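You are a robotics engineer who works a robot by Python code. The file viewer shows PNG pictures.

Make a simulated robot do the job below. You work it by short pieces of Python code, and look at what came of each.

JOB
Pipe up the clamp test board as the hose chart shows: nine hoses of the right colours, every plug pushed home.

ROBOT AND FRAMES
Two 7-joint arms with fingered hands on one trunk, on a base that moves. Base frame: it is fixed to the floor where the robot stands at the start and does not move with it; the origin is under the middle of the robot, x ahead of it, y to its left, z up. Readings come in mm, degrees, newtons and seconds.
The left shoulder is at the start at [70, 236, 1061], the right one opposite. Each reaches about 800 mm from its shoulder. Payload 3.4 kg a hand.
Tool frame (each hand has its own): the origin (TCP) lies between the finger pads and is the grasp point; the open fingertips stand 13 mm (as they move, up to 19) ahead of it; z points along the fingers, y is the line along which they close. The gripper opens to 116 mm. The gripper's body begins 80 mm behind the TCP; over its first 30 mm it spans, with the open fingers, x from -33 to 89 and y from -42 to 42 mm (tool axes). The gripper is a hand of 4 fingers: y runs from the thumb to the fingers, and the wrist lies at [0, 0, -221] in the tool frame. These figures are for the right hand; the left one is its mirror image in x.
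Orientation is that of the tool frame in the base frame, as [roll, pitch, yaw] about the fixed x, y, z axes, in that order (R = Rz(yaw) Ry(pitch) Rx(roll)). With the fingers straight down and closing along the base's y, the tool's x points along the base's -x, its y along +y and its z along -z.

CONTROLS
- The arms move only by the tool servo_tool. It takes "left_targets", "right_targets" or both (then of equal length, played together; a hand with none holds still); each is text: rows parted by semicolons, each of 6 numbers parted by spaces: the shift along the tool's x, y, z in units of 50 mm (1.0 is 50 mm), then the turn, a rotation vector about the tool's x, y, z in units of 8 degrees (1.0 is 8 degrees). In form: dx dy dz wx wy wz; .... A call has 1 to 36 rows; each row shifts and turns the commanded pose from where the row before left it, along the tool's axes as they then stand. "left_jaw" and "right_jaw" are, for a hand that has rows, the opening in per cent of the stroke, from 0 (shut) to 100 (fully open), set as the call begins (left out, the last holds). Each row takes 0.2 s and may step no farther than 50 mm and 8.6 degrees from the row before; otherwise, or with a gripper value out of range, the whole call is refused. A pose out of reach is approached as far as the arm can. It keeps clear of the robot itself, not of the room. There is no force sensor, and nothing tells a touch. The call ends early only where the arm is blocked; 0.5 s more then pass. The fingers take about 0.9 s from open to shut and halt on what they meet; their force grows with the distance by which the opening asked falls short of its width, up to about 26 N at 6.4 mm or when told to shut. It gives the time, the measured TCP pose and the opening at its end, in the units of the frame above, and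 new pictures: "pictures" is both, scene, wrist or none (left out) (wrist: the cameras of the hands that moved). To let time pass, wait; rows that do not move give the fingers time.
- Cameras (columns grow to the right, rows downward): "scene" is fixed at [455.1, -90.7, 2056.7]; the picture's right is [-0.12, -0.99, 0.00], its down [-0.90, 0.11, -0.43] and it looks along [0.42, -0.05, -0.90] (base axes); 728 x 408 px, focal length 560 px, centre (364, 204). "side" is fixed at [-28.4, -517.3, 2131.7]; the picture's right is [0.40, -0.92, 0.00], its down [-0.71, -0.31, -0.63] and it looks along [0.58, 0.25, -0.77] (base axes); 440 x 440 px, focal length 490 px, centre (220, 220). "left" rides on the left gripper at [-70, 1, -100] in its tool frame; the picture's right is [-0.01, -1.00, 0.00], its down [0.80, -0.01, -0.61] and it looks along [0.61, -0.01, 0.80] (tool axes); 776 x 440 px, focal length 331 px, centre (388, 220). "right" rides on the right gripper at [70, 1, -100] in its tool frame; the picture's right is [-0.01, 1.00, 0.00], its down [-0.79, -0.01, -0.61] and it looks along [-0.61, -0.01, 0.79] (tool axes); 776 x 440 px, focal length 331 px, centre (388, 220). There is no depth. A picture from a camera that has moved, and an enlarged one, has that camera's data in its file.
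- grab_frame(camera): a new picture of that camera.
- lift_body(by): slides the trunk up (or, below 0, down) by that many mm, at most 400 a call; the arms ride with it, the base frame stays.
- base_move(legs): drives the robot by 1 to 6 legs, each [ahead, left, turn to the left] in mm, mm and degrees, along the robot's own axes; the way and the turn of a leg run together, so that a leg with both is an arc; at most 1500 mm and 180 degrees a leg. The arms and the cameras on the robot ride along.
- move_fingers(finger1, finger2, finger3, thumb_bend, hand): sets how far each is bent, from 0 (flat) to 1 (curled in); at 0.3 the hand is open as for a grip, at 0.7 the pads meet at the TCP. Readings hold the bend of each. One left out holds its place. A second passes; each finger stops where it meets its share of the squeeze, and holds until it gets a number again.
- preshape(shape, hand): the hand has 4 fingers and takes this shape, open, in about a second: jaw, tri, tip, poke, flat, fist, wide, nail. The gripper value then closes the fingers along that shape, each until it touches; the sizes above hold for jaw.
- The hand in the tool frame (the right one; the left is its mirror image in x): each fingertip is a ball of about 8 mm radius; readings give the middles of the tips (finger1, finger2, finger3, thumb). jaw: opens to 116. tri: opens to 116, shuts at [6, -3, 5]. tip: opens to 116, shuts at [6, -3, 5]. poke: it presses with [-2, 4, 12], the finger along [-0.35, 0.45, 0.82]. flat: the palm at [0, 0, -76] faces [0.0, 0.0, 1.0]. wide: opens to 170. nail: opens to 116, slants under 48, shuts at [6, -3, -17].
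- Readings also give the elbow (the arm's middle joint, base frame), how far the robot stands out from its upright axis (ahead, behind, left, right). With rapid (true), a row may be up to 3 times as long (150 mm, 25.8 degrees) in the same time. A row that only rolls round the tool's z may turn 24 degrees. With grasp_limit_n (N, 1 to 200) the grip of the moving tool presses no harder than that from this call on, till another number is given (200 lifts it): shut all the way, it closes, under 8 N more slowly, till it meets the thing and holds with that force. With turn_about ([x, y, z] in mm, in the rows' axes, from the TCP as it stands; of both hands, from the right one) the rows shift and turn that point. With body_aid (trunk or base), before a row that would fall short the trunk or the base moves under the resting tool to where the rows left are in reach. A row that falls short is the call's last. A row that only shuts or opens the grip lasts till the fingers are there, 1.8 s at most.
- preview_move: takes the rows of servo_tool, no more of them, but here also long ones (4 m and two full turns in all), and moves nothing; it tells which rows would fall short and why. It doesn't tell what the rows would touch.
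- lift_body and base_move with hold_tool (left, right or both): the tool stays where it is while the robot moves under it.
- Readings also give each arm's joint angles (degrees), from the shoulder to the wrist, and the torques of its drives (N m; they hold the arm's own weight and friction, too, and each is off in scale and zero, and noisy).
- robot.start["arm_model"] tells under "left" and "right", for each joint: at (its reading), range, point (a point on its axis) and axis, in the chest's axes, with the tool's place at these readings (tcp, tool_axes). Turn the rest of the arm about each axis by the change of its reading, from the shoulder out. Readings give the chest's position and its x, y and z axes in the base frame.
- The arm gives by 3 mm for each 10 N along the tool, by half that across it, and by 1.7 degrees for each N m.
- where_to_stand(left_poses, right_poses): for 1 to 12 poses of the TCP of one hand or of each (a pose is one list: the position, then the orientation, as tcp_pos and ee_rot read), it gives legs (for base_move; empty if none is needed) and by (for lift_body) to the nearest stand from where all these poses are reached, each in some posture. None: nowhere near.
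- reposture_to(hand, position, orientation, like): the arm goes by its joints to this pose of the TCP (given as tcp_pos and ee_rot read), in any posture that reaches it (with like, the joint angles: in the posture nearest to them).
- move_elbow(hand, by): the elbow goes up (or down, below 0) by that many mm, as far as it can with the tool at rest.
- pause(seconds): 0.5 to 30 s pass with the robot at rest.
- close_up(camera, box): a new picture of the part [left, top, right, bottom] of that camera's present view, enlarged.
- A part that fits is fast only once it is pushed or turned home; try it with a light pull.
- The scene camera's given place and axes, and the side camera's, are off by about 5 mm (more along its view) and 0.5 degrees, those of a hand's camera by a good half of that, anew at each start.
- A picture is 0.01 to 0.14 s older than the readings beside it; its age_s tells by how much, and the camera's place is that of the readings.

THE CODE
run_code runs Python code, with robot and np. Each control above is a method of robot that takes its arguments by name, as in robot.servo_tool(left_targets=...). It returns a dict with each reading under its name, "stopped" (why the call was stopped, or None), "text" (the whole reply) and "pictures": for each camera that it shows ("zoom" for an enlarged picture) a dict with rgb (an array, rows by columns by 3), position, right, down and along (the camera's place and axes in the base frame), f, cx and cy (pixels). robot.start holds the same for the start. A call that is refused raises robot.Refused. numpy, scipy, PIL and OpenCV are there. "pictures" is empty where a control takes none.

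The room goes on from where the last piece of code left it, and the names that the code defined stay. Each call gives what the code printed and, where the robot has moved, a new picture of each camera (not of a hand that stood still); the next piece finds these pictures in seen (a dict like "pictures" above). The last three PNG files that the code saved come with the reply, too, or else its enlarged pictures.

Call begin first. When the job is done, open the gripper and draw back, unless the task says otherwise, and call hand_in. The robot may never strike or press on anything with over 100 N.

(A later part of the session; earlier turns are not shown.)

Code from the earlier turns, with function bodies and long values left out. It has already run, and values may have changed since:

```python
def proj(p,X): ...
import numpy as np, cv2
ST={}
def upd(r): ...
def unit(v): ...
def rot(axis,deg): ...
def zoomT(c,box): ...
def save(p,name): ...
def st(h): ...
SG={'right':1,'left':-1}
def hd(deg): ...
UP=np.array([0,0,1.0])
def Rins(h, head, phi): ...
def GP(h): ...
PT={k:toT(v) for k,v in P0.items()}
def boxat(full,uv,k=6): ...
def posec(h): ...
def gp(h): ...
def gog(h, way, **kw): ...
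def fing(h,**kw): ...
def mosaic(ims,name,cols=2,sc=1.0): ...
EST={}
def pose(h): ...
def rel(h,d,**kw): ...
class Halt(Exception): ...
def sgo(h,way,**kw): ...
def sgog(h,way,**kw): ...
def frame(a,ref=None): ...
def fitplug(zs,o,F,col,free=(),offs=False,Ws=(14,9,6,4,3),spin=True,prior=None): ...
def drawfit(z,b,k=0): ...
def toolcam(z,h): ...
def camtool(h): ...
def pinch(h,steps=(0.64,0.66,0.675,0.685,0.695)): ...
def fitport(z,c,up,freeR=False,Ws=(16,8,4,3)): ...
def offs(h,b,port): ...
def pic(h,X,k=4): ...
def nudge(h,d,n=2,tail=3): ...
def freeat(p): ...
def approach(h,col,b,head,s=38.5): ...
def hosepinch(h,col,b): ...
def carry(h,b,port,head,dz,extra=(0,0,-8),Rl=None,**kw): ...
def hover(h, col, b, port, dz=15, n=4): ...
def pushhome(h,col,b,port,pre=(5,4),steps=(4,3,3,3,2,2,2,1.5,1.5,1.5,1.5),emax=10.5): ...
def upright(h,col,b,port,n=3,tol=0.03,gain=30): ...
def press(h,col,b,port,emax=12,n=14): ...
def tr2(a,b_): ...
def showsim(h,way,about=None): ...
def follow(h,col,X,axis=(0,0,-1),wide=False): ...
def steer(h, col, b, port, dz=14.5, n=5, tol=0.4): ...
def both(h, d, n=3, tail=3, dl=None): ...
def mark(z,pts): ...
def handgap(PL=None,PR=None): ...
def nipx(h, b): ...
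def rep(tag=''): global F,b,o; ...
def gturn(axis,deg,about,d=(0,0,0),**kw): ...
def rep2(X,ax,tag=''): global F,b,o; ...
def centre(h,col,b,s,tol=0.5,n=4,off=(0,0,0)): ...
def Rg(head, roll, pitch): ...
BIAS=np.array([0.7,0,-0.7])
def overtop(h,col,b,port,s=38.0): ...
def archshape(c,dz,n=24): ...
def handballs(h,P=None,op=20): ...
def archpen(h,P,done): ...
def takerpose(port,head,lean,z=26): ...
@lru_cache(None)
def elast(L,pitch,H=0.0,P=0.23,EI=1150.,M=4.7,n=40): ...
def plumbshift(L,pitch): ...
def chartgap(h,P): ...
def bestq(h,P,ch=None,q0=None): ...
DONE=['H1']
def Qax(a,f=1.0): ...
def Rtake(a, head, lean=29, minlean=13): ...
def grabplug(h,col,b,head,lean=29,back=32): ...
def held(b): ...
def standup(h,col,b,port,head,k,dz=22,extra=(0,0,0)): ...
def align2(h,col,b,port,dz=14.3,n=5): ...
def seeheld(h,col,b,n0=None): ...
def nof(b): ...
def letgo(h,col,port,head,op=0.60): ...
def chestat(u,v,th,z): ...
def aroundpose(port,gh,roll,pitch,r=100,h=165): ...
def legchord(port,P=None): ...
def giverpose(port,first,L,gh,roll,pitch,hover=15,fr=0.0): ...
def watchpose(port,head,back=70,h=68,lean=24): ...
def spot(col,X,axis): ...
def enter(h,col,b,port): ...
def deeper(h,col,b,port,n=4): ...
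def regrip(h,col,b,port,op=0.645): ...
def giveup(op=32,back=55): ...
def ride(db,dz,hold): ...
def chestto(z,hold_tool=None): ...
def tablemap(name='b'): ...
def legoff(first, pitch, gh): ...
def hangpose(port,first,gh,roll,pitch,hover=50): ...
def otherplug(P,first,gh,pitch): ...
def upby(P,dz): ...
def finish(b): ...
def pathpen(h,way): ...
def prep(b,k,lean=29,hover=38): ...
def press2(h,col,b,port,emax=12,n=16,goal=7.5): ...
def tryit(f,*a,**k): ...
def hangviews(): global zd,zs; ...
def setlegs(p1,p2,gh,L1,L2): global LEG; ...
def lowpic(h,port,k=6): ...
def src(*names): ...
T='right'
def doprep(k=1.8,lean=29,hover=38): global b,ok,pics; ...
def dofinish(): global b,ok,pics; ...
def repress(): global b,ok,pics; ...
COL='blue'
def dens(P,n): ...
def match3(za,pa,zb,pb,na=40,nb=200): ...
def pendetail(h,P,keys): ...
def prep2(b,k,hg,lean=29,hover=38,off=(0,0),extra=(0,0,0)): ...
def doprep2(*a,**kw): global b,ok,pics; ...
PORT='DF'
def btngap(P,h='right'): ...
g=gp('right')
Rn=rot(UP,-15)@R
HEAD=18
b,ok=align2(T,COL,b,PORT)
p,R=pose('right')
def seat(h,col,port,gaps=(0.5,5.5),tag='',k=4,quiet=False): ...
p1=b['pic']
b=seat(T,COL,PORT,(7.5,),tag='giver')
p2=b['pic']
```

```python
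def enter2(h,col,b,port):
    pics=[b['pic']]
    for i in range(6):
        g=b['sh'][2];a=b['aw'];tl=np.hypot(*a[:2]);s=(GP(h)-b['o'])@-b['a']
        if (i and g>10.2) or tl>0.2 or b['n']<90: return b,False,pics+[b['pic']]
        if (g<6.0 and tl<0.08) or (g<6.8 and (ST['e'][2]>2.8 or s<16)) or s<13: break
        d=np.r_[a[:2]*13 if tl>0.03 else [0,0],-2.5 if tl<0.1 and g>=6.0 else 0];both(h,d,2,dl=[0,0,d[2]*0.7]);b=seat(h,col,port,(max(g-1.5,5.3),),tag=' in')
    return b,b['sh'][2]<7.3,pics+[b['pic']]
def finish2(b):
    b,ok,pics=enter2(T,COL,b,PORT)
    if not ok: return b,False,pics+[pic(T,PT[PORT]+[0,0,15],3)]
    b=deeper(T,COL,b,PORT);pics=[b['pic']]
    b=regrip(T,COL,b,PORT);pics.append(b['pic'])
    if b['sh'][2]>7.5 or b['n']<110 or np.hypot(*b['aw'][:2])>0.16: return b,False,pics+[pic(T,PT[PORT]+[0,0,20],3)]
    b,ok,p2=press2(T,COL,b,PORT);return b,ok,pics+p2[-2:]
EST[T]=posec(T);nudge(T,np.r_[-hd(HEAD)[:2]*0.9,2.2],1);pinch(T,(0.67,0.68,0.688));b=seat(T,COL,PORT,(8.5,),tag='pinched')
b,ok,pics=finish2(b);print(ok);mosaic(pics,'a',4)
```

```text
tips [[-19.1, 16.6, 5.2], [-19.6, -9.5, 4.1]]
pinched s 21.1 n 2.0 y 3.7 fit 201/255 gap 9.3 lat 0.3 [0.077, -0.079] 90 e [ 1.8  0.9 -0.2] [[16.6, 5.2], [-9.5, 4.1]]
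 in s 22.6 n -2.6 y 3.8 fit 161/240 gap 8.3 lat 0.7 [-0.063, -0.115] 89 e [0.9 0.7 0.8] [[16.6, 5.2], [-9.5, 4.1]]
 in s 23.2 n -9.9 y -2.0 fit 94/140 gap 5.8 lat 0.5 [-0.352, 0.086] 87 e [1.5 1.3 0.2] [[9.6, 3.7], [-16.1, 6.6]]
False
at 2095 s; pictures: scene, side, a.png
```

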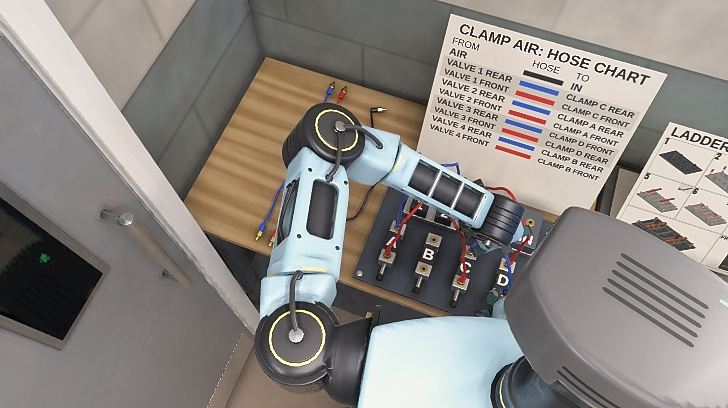

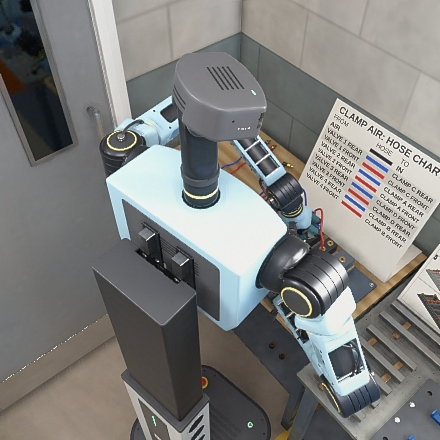

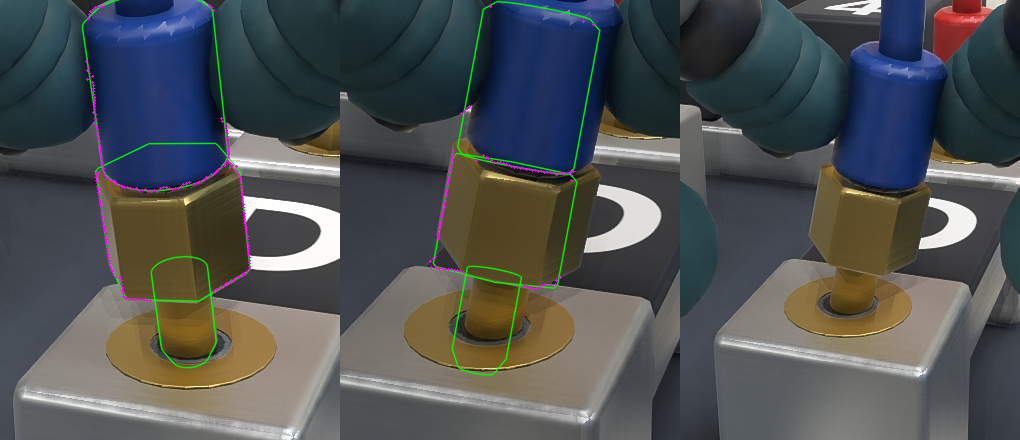

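```python
fing(T,finger2=0.66,finger3=0.66); upd(robot.pause(seconds=0.6)); b=seat(T,COL,PORT,(8.5,),tag='eased'); p1=b['pic']
EST[T]=posec(T);p,R=pose(T)
d=R@(b['c']-GP(T)-BIAS)+UP*(22.5+b['sh'][2]);print(d);nudge(T,d,1);b=seat(T,COL,PORT,(8.5,),tag='centred')
fing(T,finger2=0.668,finger3=0.668);b=seat(T,COL,PORT,(8.5,),tag='.668')
fing(T,finger2=0.676,finger3=0.676);b=seat(T,COL,PORT,(8.5,),tag='.676');p2=b['pic']
upd(robot.pause(seconds=0.5));b=seat(T,COL,PORT,(8.5,),tag='wait')
mosaic([p1,p2,b['pic']],'a',3)
```

```text
eased s 20.7 n 3.5 y 0.4 fit 223/301 gap 9.3 lat 1.5 [0.043, 0.1] 89 e [1.5 1.3 0.2] [[13.5, 3.8], [-14.8, 3.7]]
[0.2 3.1 0.9]
centred s 20.4 n 4.7 y 0.1 fit 225/290 gap 10.5 lat 0.3 [0.121, 0.048] 92 e [-0.  -2.3 -0.2] [[13.5, 3.8], [-14.6, 5.2]]
.668 s 20.4 n 4.7 y 0.1 fit 214/290 gap 10.6 lat 0.3 [0.121, 0.048] 88 e [-0.  -2.3 -0.2] [[13.5, 3.8], [-14.6, 5.2]]
.676 s 21.5 n 3.9 y 1.0 fit 206/271 gap 9.4 lat 1.6 [0.066, 0.006] 91 e [-0.  -2.3 -0.2] [[12.8, 6.2], [-12.4, 5.3]]
wait s 21.0 n 4.3 y 0.2 fit 212/283 gap 9.4 lat 1.6 [0.068, 0.033] 89 e [-0.  -2.3 -0.2] [[12.5, 5.2], [-13.4, 5.4]]
at 2100 s; pictures: scene, side, a.png
```

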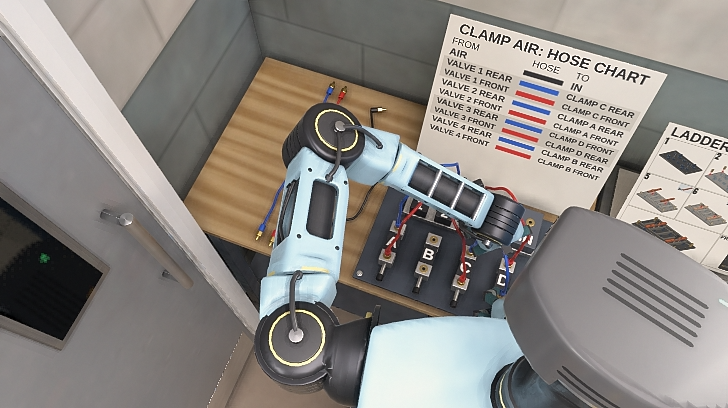

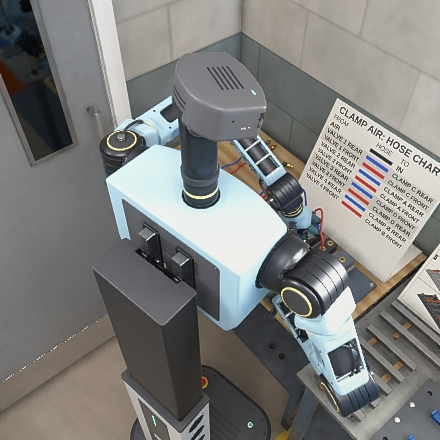

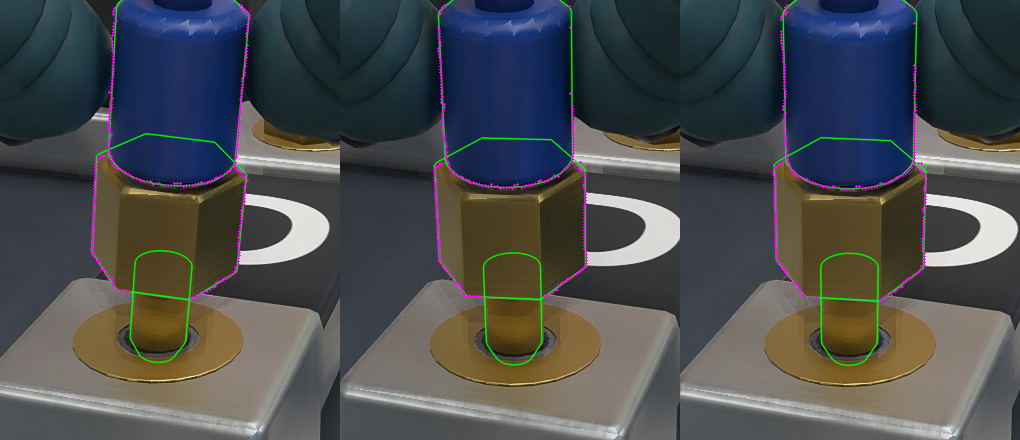

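```python
def handoff(b):
    p,R=posec(T);return R@(GP(T)+BIAS-b['c'])
print(handoff(b));EST[T]=posec(T)
nudge('left',[4,1,0],1)
pics=[]
for i in range(5):
    g=b['sh'][2];a=b['aw'];tl=np.hypot(*a[:2]);s=(GP(T)-b['o'])@-b['a'];ho=handoff(b)
    if g<6.0 or tl>0.2 or s<15: break
    d=np.r_[np.clip(-ho[:2]*0.6+a[:2]*4,-1.2,1.2),-2.2];both(T,d,2,dl=[0,0,-1.8]);b=seat(T,COL,PORT,(max(g-1.5,5.3),),tag=' in');print('    hand',handoff(b));pics.append(b['pic'])
mosaic(pics[-4:],'a',4)
```

```text
[-0.4 -0.6 31.6]
 in s 20.6 n 4.1 y 0.2 fit 201/272 gap 9.1 lat 1.0 [0.054, 0.017] 92 e [0.4 1.1 1.8] [[12.5, 5.2], [-13.5, 4.1]]
    hand [ 0.4  0.1 30.5]
 in s 18.6 n 5.9 y 0.3 fit 235/298 gap 8.4 lat 1.1 [0.094, 0.018] 82 e [ 0.3  1.7 -0.6] [[12.5, 5.2], [-11.8, 4.4]]
    hand [ 1.1  0.5 28.1]
 in s 16.0 n 7.6 y 0.4 fit 197/277 gap 8.1 lat 3.6 [0.137, 0.04] 79 e [-0.9  0.3  1.8] [[12.5, 5.2], [-11.8, 4.4]]
    hand [-0.7 -0.4 26.8]
 in s 13.6 n 8.1 y 0.3 fit 197/289 gap 8.3 lat 1.7 [0.179, 0.059] 80 e [0.2 0.7 1.1] [[10.5, 5.3], [-11.8, 4.4]]
    hand [ 1.   0.1 24.1]
at 2106 s; pictures: scene, right, left, side, a.png
```

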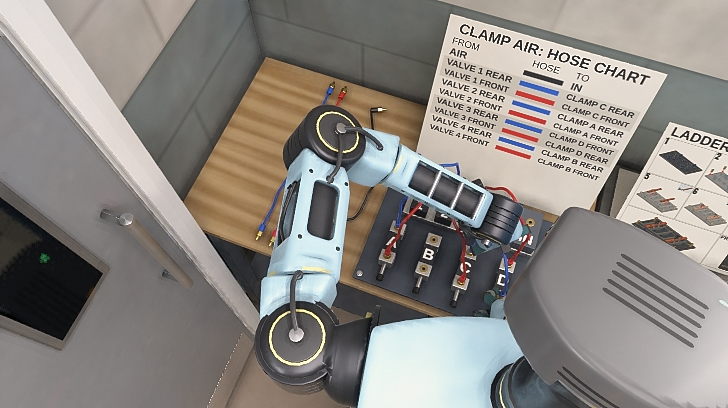

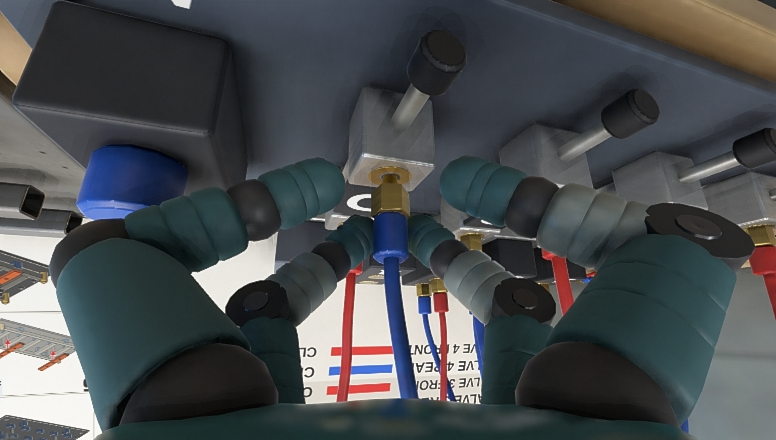

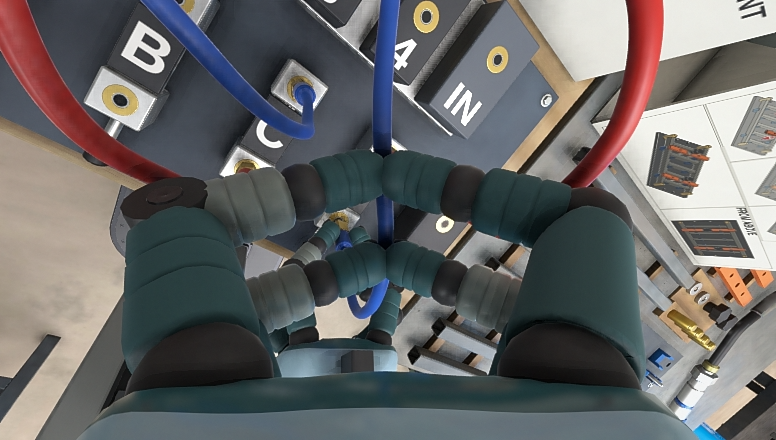

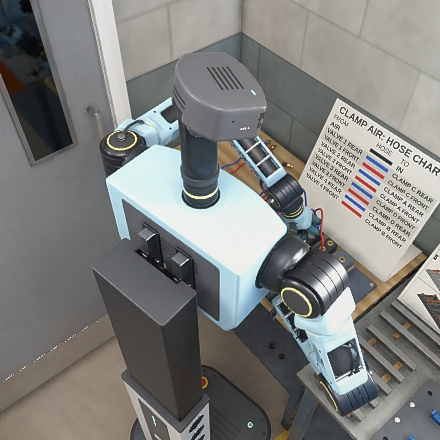

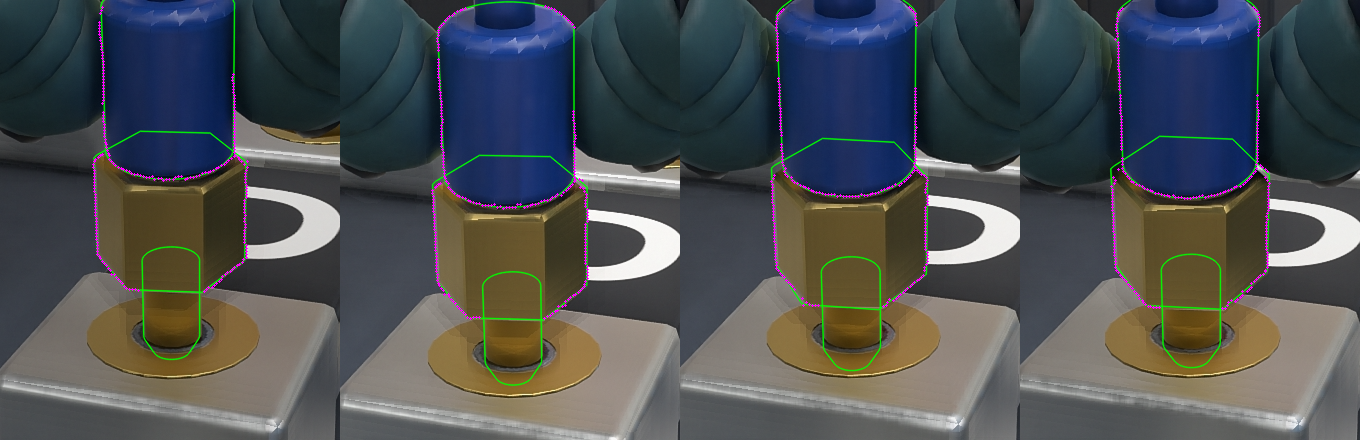

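```python
nudge('left',[3,2,5],2); fing(T,finger2=0.655,finger3=0.655); b=seat(T,COL,PORT,(8.5,),tag='eased'); pics=[b['pic']]
EST[T]=posec(T);ho=handoff(b);nudge(T,np.r_[-ho[:2],22.5+8.8-ho[2]],2);b=seat(T,COL,PORT,(8.5,),tag='raised');print(handoff(b));pics.append(b['pic'])
upd(robot.pause(seconds=0.7));b=seat(T,COL,PORT,(8.5,),tag='wait');pics.append(b['pic'])
mosaic(pics+[pic(T,PT[PORT]+[0,0,30],2)],'a',4)
```

```text
eased s 14.4 n 3.7 y -1.2 fit 217/304 gap 7.7 lat 2.8 [-0.031, 0.047] 88 e [ 1.7 -0.7 -0.1] [[16.1, 5.5], [-17.4, 3.1]]
raised s 21.1 n 5.0 y -1.2 fit 221/320 gap 8.4 lat 1.8 [0.03, 0.055] 82 e [ 0.8 -0.5 -1.6] [[15.7, 5.2], [-15.8, 4.6]]
[ 0.8  0.2 30.8]
wait s 21.0 n 5.0 y -1.2 fit 220/320 gap 8.5 lat 1.5 [0.039, 0.056] 81 e [ 0.8 -0.5 -1.6] [[15.7, 5.2], [-15.8, 4.6]]
at 2109 s; pictures: scene, right, left, side, a.png
```

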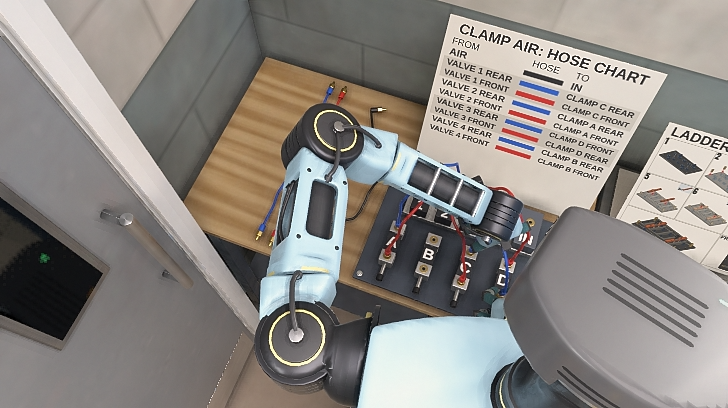

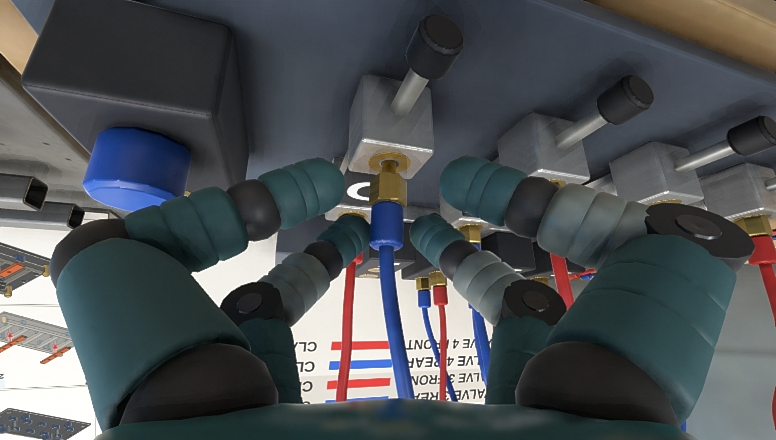

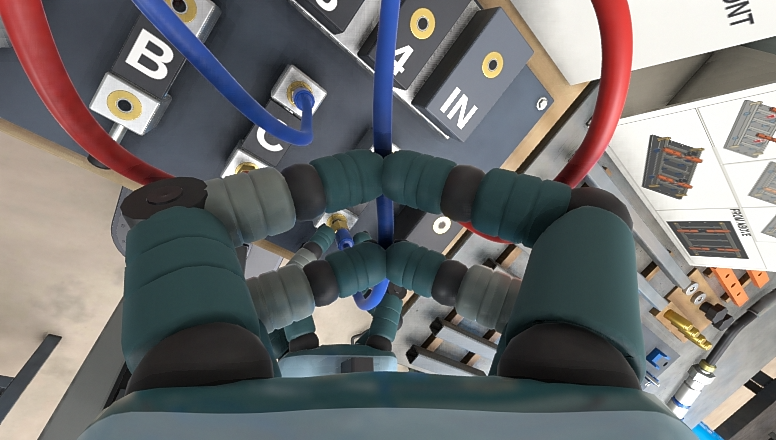

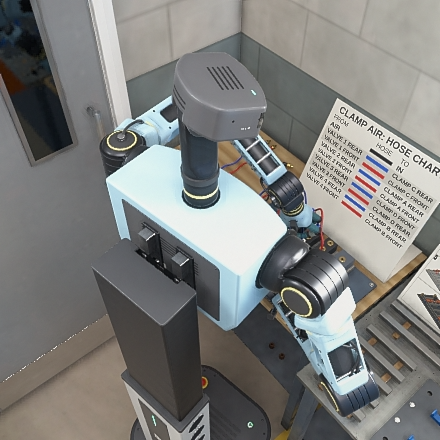

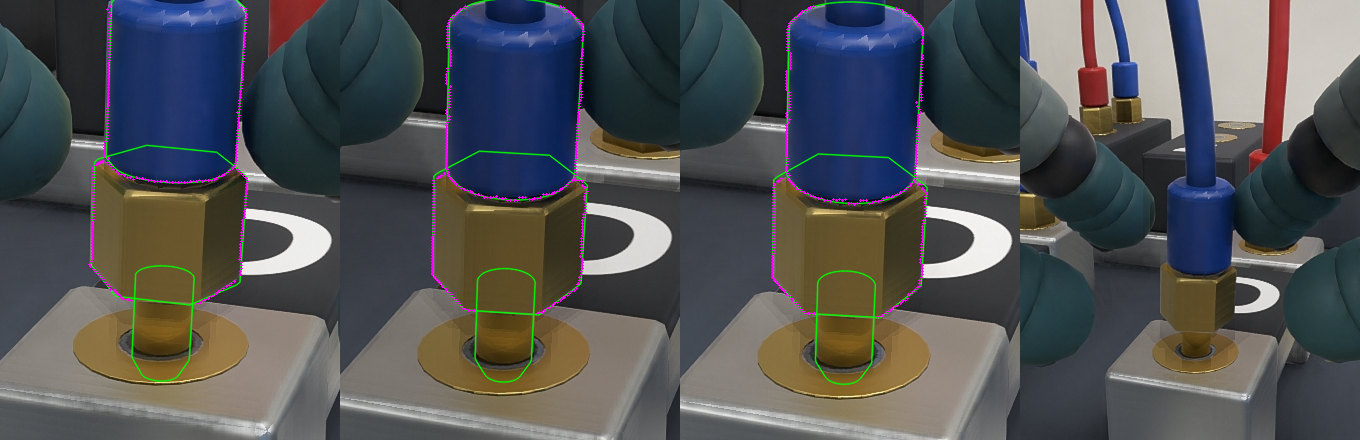

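```python
a=b['aw'];ho=handoff(b);d=np.r_[-ho[:2]-a[:2]*30-hd(HEAD)[:2]*0.7,2.0];print(d);nudge(T,d,1)
b=seat(T,COL,PORT,(8.5,),tag='centred');pinch(T,(0.665,0.678));b=seat(T,COL,PORT,(8.8,),tag='pinched')
both(T,[0,0,7],3);ST['n0']=1.5;b['o']=b['o'].copy();b=seeheld(T,COL,b);print(b['txt']);pics=[b['pic']]
try:
    b,ok=align2(T,COL,b,PORT);print(ok)
except Halt as e: print(e)
mosaic(pics+[b['pic'],pic(T,PT[PORT]+[0,0,30],2)],'a',4)
```

```text
[-2.6 -2.2  2. ]
centred s 24.0 n -1.7 y -0.4 fit 199/306 gap 7.7 lat 1.5 [-0.055, 0.047] 85 e [ 0.6 -1.1 -0.7] [[15.7, 5.2], [-15.8, 4.6]]
tips [[-19.7, 13.2, 5.5], [-19.4, -11.5, 5.1]]
pinched s 23.8 n -1.2 y 0.9 fit 171/249 gap 8.4 lat 1.5 [-0.025, 0.025] 88 e [ 0.6 -1.1 -0.7] [[13.2, 5.5], [-11.5, 5.1]]
s 23.2 n 0.4 y 1.3 phi 34.9 yaw -0.6 fit 220/280
   s 23.3 n 0.4 y 1.3 phi 34.9 yaw -0.7 fit 222/281 | tip [-2.9 -2.   5.7] axis [-0.017, -0.018] 103
   s 23.3 n 0.4 y 1.3 phi 34.9 yaw -0.7 fit 217/285 | tip [0.4 0.5 3.8] axis [-0.016, -0.016] 93
   s 23.2 n 0.4 y 1.3 phi 35.1 yaw -0.8 fit 216/288 | tip [0.2 0.2 2.9] axis [-0.018, -0.02] 96
True
at 2116 s; pictures: scene, right, left, side, a.png
```

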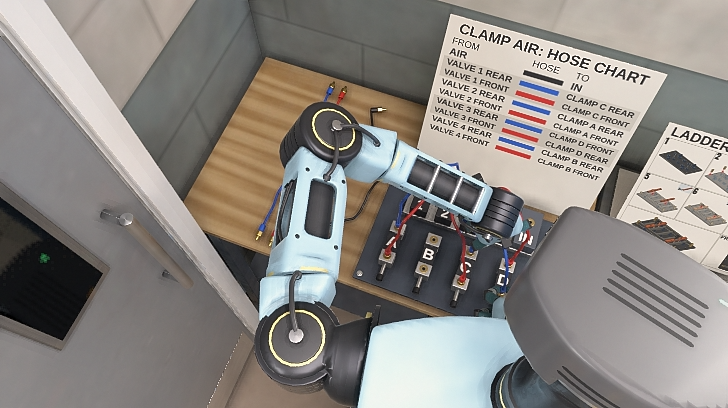

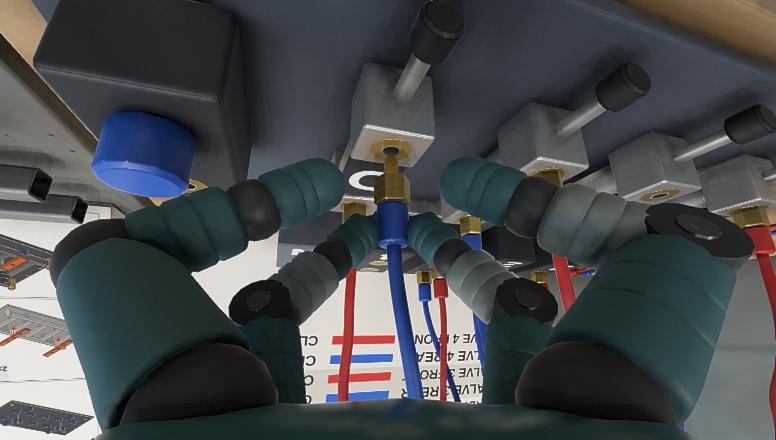

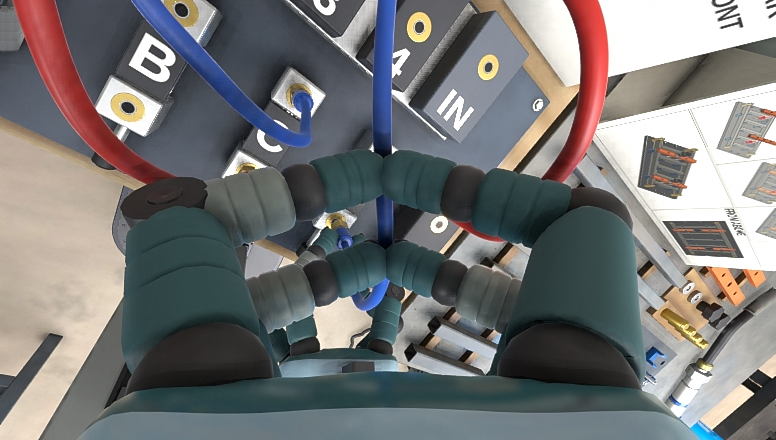

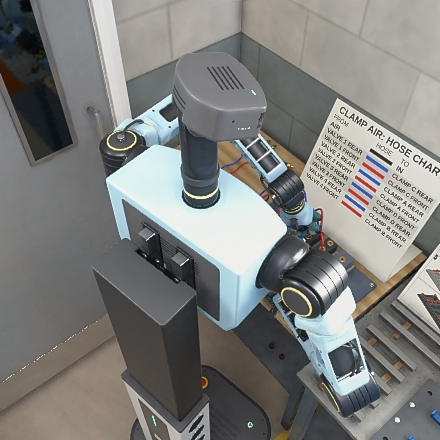

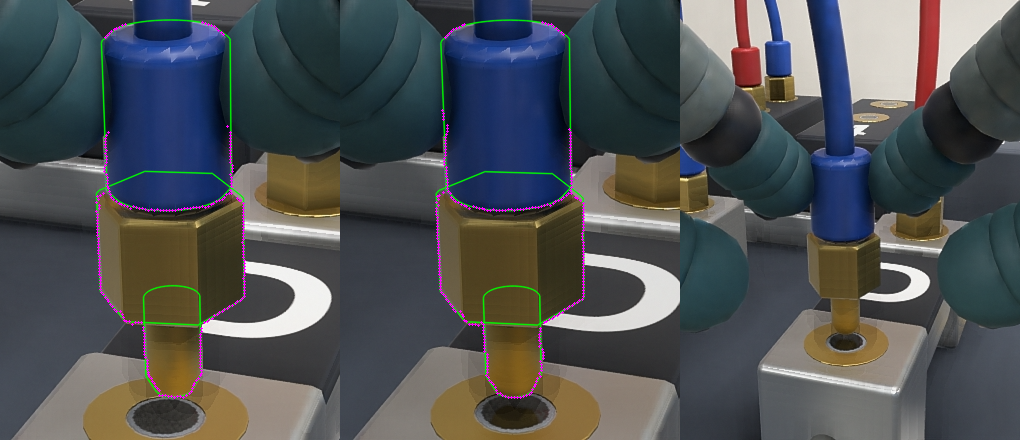

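```python
sh,tp,a,q,c=offs(T,b,PORT);b['c']=c;print(handoff(b))
both(T,[-tp[0]*.4,-tp[1]*.4,-(tp[2]+2.0)],4);b=seat(T,COL,PORT,(9.3,10.7),tag=' in');print(handoff(b));pics=[b['pic']]
a=b['aw']
both(T,np.r_[a[:2]*13,-2.0],2,dl=[0,0,-1.2]);b=seat(T,COL,PORT,(8,),tag=' in');print(handoff(b));pics.append(b['pic'])
mosaic(pics,'a',4)
```

```text
[ 0.7 -0.5 37.3]
 in s 23.6 n -1.8 y 1.6 fit 184/243 gap 8.8 lat 1.0 [-0.089, -0.057] 90 e [-0.2  0.6 -0.4] [[14.2, 6.0], [-11.5, 5.1]]
[-0.1 -0.7 33.2]
 in s 22.7 n -0.1 y 1.6 fit 180/241 gap 8.1 lat 1.8 [-0.028, -0.031] 89 e [-0.2  0.1 -0.2] [[14.2, 6.0], [-10.7, 4.7]]
[-1.4 -1.4 31.8]
at 2119 s; pictures: scene, right, left, side, a.png
```

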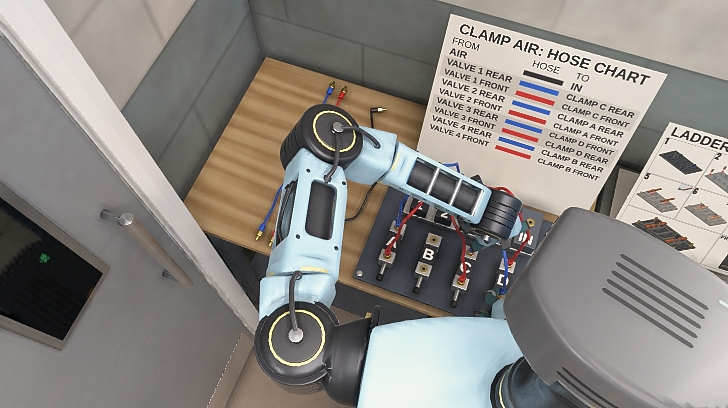

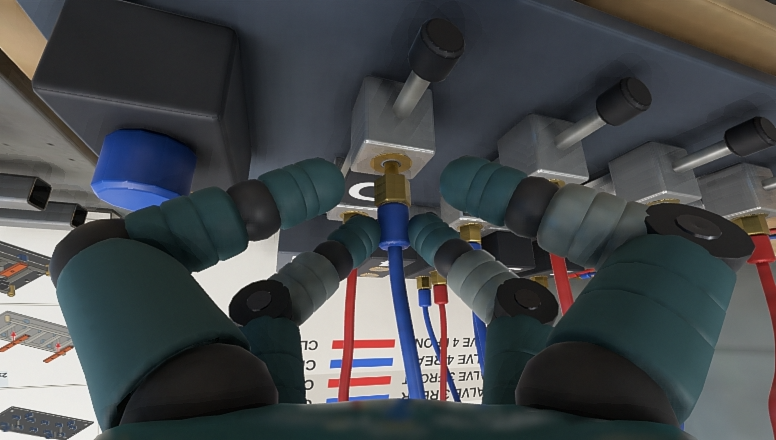

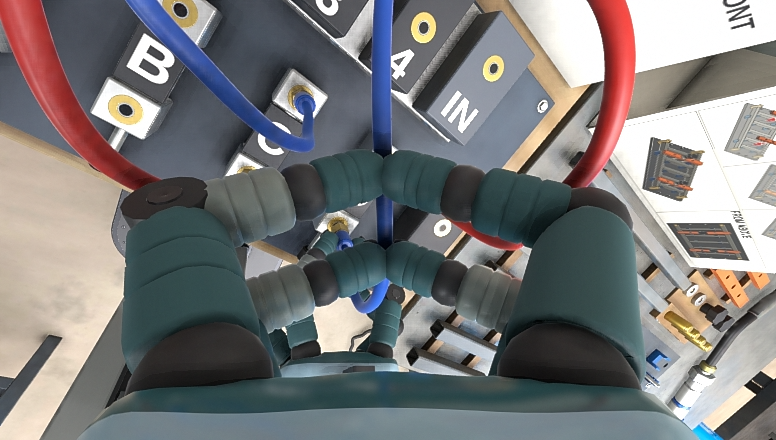

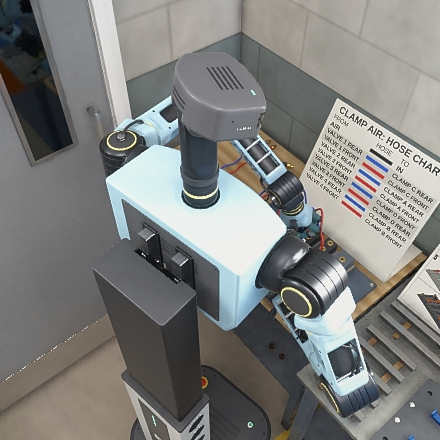

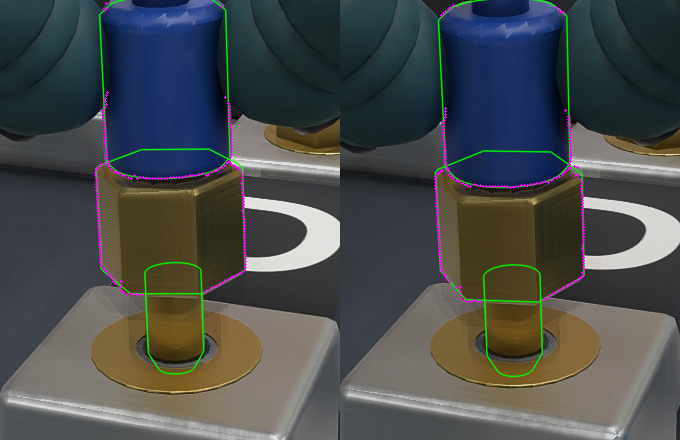

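```python
fing(T,finger2=0.69,finger3=0.69);b=seat(T,COL,PORT,(8,),tag='tight')
b,ok,pics=finish2(b);print(ok);mosaic(pics,'a',4)
```

```text
tight s 23.6 n -2.8 y -1.5 fit 173/242 gap 7.6 lat 0.4 [-0.094, 0.059] 83 e [-0.2  0.1 -0.2] [[9.6, 4.7], [-13.8, 8.0]]
 in s 23.1 n -2.0 y 1.7 fit 159/220 gap 7.2 lat 1.3 [-0.027, -0.056] 82 e [-0.  -0.8  0.1] [[12.5, 5.0], [-11.6, 5.7]]
 in s 22.2 n 0.4 y 1.2 fit 189/232 gap 6.7 lat 0.6 [0.036, -0.002] 75 e [ 1.4  0.1 -0.1] [[12.5, 5.0], [-11.6, 5.7]]
 in s 21.7 n 0.4 y 1.0 fit 169/222 gap 5.8 lat 0.9 [0.012, 0.006] 70 e [ 1.6 -0.6  1.8] [[12.5, 5.0], [-12.1, 5.9]]
 deeper s 20.1 n 0.2 y -0.2 fit 176/234 gap 5.2 lat 2.7 [-0.029, 0.015] 70 e [-0.3  0.1  2.3] [[11.2, 7.1], [-13.7, 6.7]]
 deeper s 19.4 n -0.4 y -0.3 fit 175/227 gap 5.6 lat 0.3 [0.034, 0.017] 65 e [0.7 0.2 2. ] [[11.2, 7.1], [-13.7, 6.7]]
 deeper s 15.3 n 0.4 y -0.1 fit 152/182 gap 4.3 lat 2.4 [-0.025, 0.011] 64 e [ 0.2 -1.9 -0.4] [[8.0, 6.6], [-10.3, 5.5]]
 over s 35.5 n 2.0 y -0.7 fit 216/295 gap 5.1 lat 0.6 [-0.005, 0.024] 60 e [-0.2  0.2  0.6] [[9.4, 5.8], [-10.3, 5.0]]
-3.0 s 35.0 n 1.6 y 0.9 fit 205/292 gap 5.0 lat 0.9 [0.003, -0.018] 60 e [-1.1  0.1  3.1] [[10.5, 4.3], [-7.6, 4.3]]
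-3.0 s 33.6 n 4.9 y -0.8 fit 214/290 gap 4.9 lat 0.6 [0.095, 0.037] 60 e [-0.1  0.5  3.4] [[9.5, 4.9], [-10.5, 4.6]]
 0.0 s 34.6 n 4.2 y -0.4 fit 211/293 gap 4.7 lat 0.6 [0.053, 0.027] 59 e [-0.1 -1.1  4.3] [[9.9, 5.0], [-9.2, 6.4]]
-3.0 s 33.8 n 3.7 y -0.3 fit 192/251 gap 1.9 lat 1.2 [-0.003, -0.008] 50 e [-0.9 -2.   4.1] [[9.9, 5.0], [-9.2, 6.4]]
-3.0 s 32.4 n 4.9 y -0.8 fit 190/238 gap 1.1 lat 0.6 [0.052, 0.016] 52 e [-0.4 -0.6  6.2] [[7.9, 4.8], [-10.0, 4.1]]
-2.0 s 33.6 n 4.3 y 0.3 fit 193/236 gap 1.1 lat 0.4 [0.05, 0.005] 51 e [-1.  -1.4  9.2] [[10.6, 6.4], [-9.4, 6.4]]
-2.0 s 33.6 n 3.6 y 0.1 fit 182/232 gap 1.0 lat 0.8 [0.012, -0.006] 51 e [-2.1  0.1 10.7] [[8.1, 5.0], [-9.4, 6.4]]
-1.5 s 31.7 n 4.3 y 0.3 fit 182/251 gap 0.4 lat 0.2 [-0.01, -0.008] 50 e [ 0.3 -1.4  8.6] [[11.6, 4.1], [-9.4, 4.4]]
True
at 2147 s; pictures: scene, right, side, a.png
```

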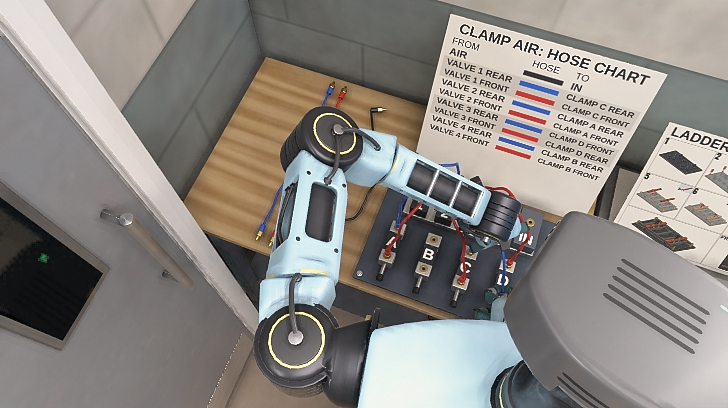

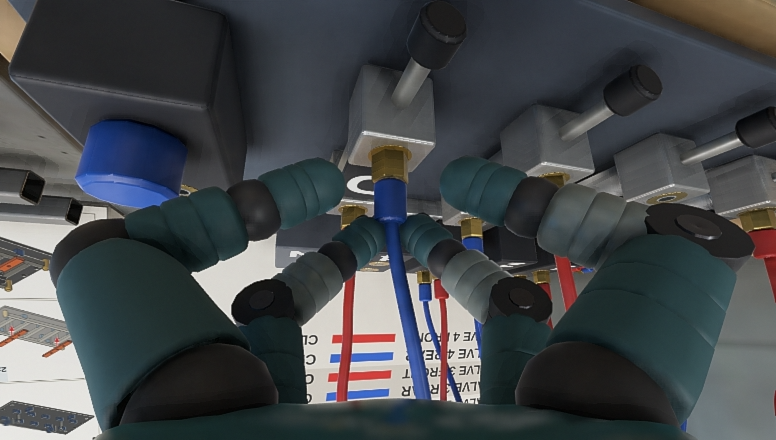

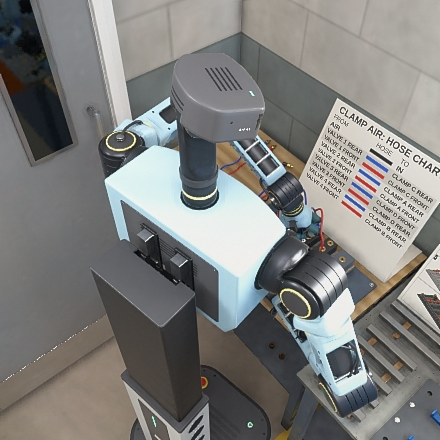

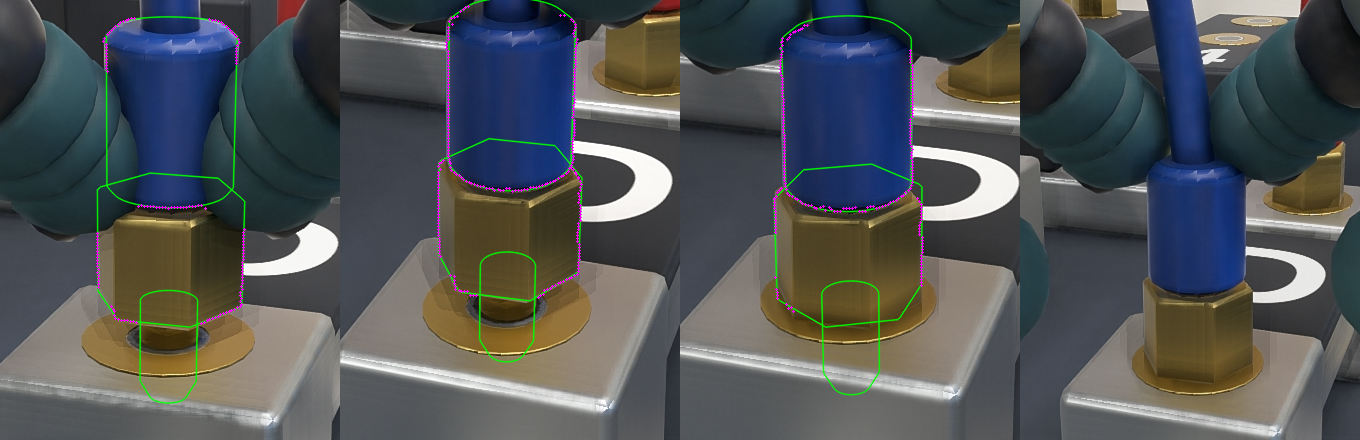

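```python
b=letgo(T,COL,PORT,HEAD); p0=b['pic']
W=watchpose(PORT,15,55,58,29);print(btngap(W));sgo('right',[W],step=10); l=lowpic('right',PORT)
print(legchord('3R'));rel('left',[8,5,18],step=8); print(legchord('3R'),archpen('left',pose('left'),DONE))
ims=giveup(26,80); DONE.append('H5'); mosaic([p0,l],'a',2); mosaic(ims,'b'); st('left')
```

```text
free s 32.7 n 6.6 y -0.0 fit 217/265 gap 1.1 lat 0.4 [0.043, 0.009] 52 e [-0.2 -1.3 -0.2] [[22.2, 5.0], [-22.7, 3.8]]
(60.1, 17)
DF elev 30.7 px/mm 9.4
175.32150292741824
182.40614332492544 {'H1': 23, 'H2': 9, 'H3': 103, 'H4': 77, 'H6': 9}
left p [ 910.8   49.7 1141.9] z [0.33, -0.12, -0.94] x [-0.73, -0.65, -0.18] q [100, 21, -112, 117, -112, 62, 44] elb [ 779.3  355.3 1456.8] w 30.3
at 2160 s; pictures: scene, right, left, side, a.png, b.png
```

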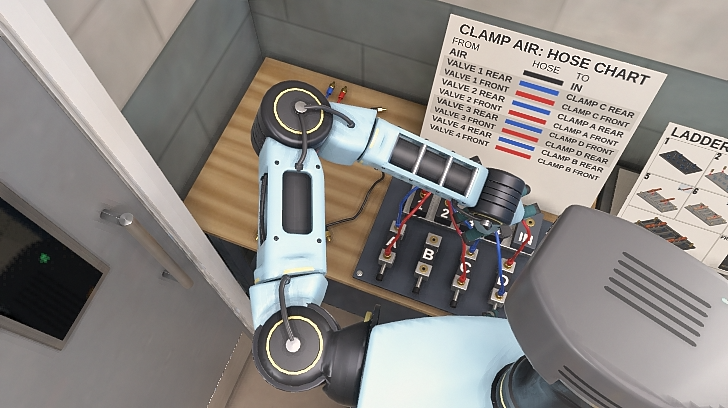

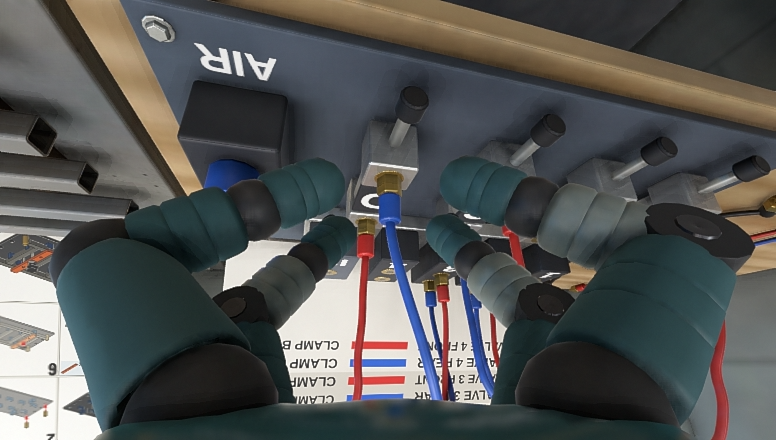

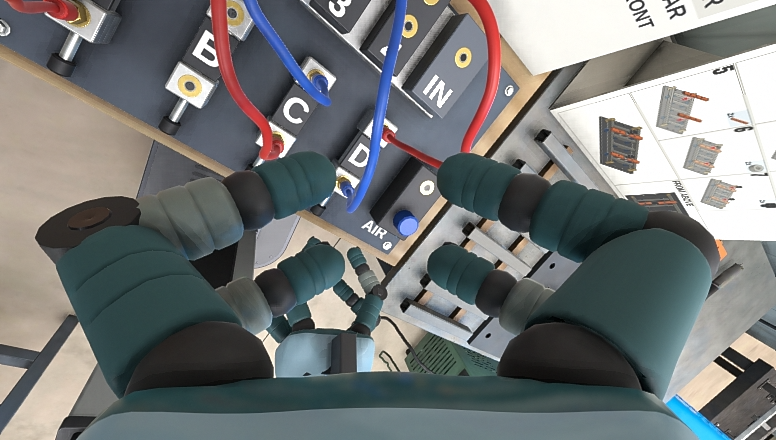

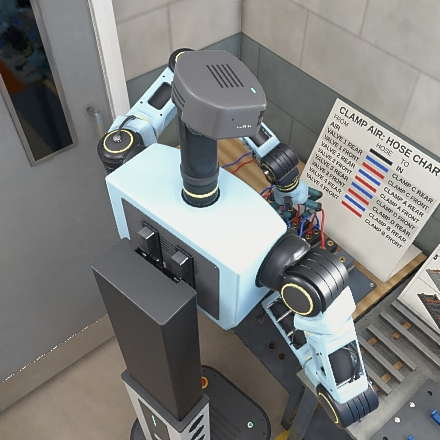

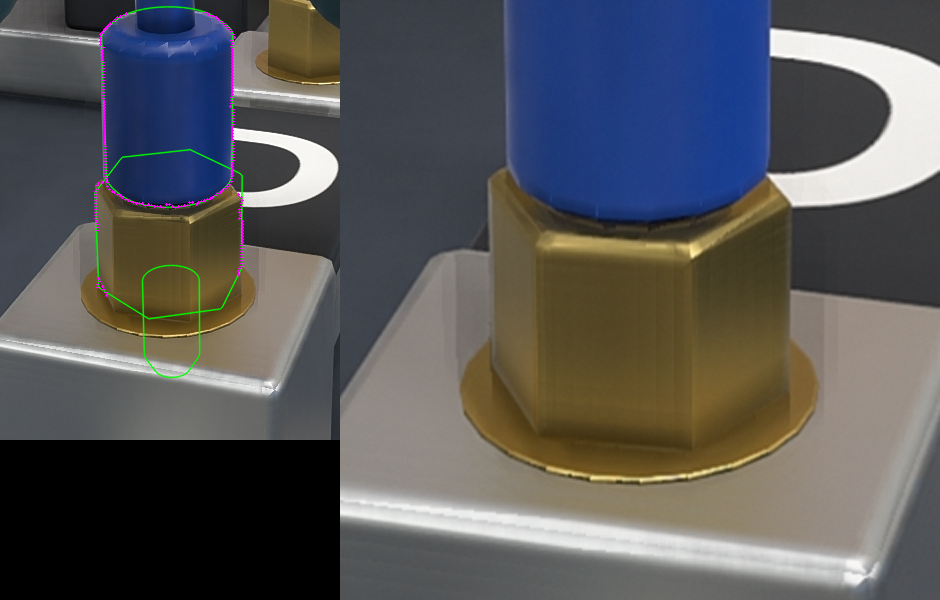

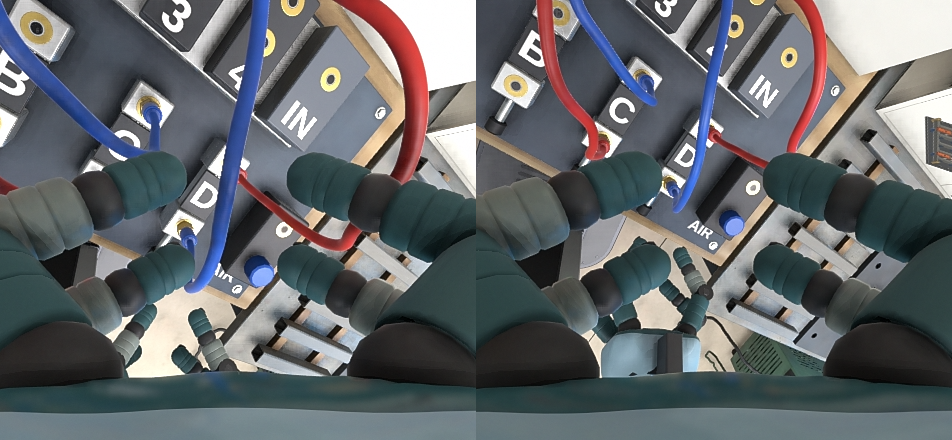

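```python
def redo(port,head,col,lean=29,back=30):
    global PORT,COL,HEAD,b
    PORT,COL,HEAD=port,col,head
    R=Rins('right',head,lean);g=PT[port]+[0,0,39]
    sgog('right',[(g-hd(head)*back,R),(g-hd(head)*3,R)],step=7,astep=3,tail=2)
    b=seat(T,COL,PORT,(0.3,),tag='before');repress()
print(handgap(PR=takerpose('DF',18,29,39)),btngap(takerpose('DF',18,29,26)))
redo('DF',18,'blue')
```

```text
(112.0, 25, 9) (23.8, 12)
before s 37.4 n -4.4 y 0.6 fit 210/268 gap 0.1 lat 0.5 [-0.051, -0.021] 55 e [ 1.3 -0.8 -0.4] [[22.2, 5.0], [-22.7, 3.8]]
 over s 35.9 n -0.7 y -0.5 fit 196/247 gap 0.6 lat 0.8 [-0.012, -0.021] 57 e [-0.   0.   0.5] [[10.1, 5.4], [-9.6, 5.9]]
-3.0 s 34.3 n 0.7 y 1.1 fit 185/239 gap 1.0 lat 0.5 [0.042, -0.033] 53 e [-0.7  1.5  2. ] [[11.3, 5.2], [-8.0, 5.1]]
-3.0 s 33.8 n 1.0 y -0.6 fit 193/232 gap 1.2 lat 0.4 [0.056, -0.022] 52 e [-0.5  2.7  5.9] [[9.0, 5.0], [-9.7, 4.7]]
-2.0 s 33.3 n 1.3 y -1.1 fit 193/223 gap 1.2 lat 0.2 [0.048, -0.002] 51 e [-0.5  2.2  6.8] [[9.0, 5.0], [-9.7, 4.7]]
-2.0 s 34.8 n -2.2 y 1.0 fit 191/239 gap 0.0 lat 0.2 [-0.027, -0.028] 53 e [-1.2  0.7  9.2] [[10.1, 6.3], [-7.5, 6.5]]
-1.5 s 34.6 n -2.2 y 0.9 fit 193/241 gap -0.1 lat 0.4 [-0.036, -0.031] 55 e [-1.7  0.7  9.8] [[10.1, 6.3], [-7.5, 6.5]]
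ok True
at 2173 s; pictures: scene, right, side, a.png
```

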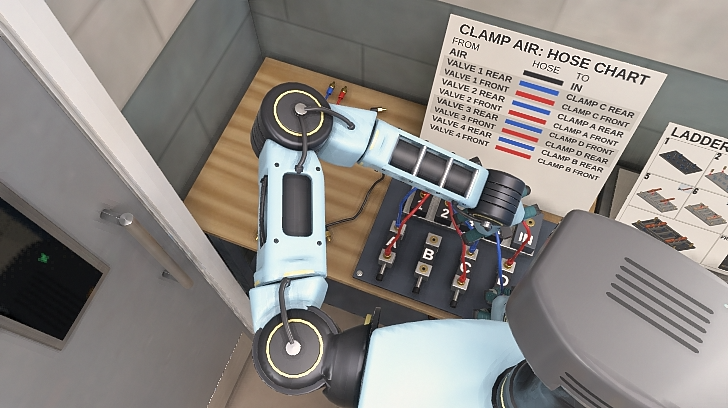

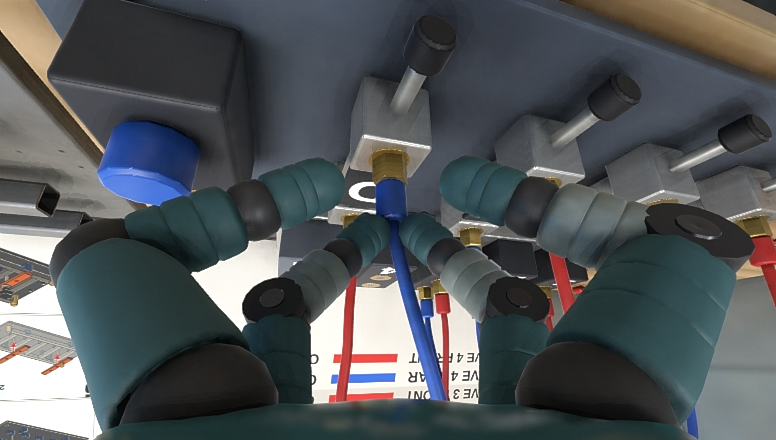

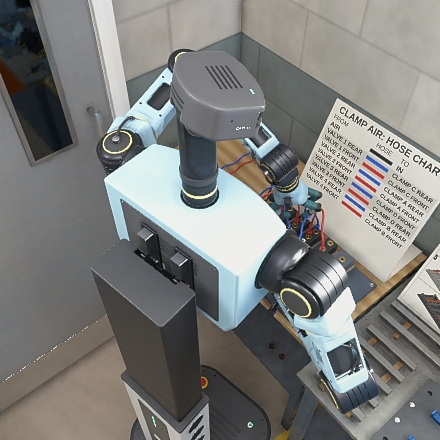

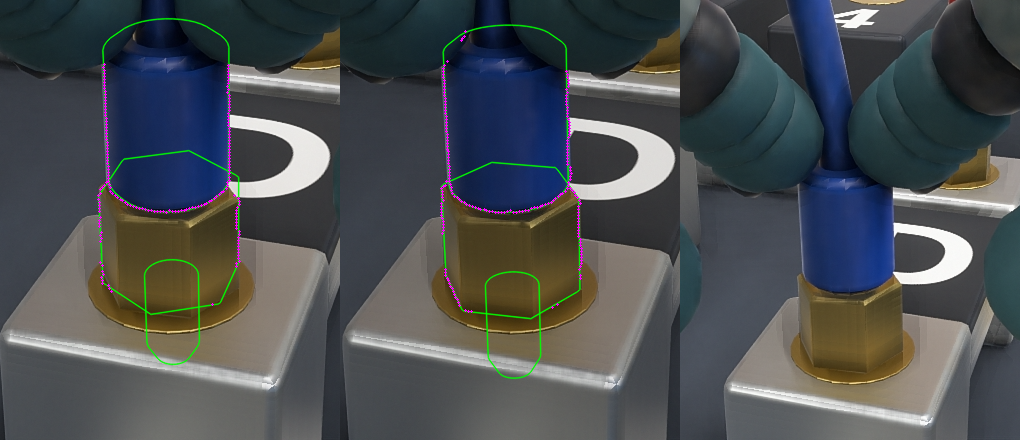

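```python
b=letgo(T,COL,PORT,HEAD); sgo('right',[W],step=10); l2=lowpic('right',PORT); mosaic([l,l2],'a')
```

```text
free s 36.9 n -0.7 y -0.9 fit 213/273 gap 0.1 lat 0.6 [-0.052, -0.015] 55 e [0.2 1.4 0.6] [[21.4, 4.7], [-21.6, 3.9]]
DF elev 30.5 px/mm 9.2
at 2179 s; pictures: scene, right, side, a.png
```

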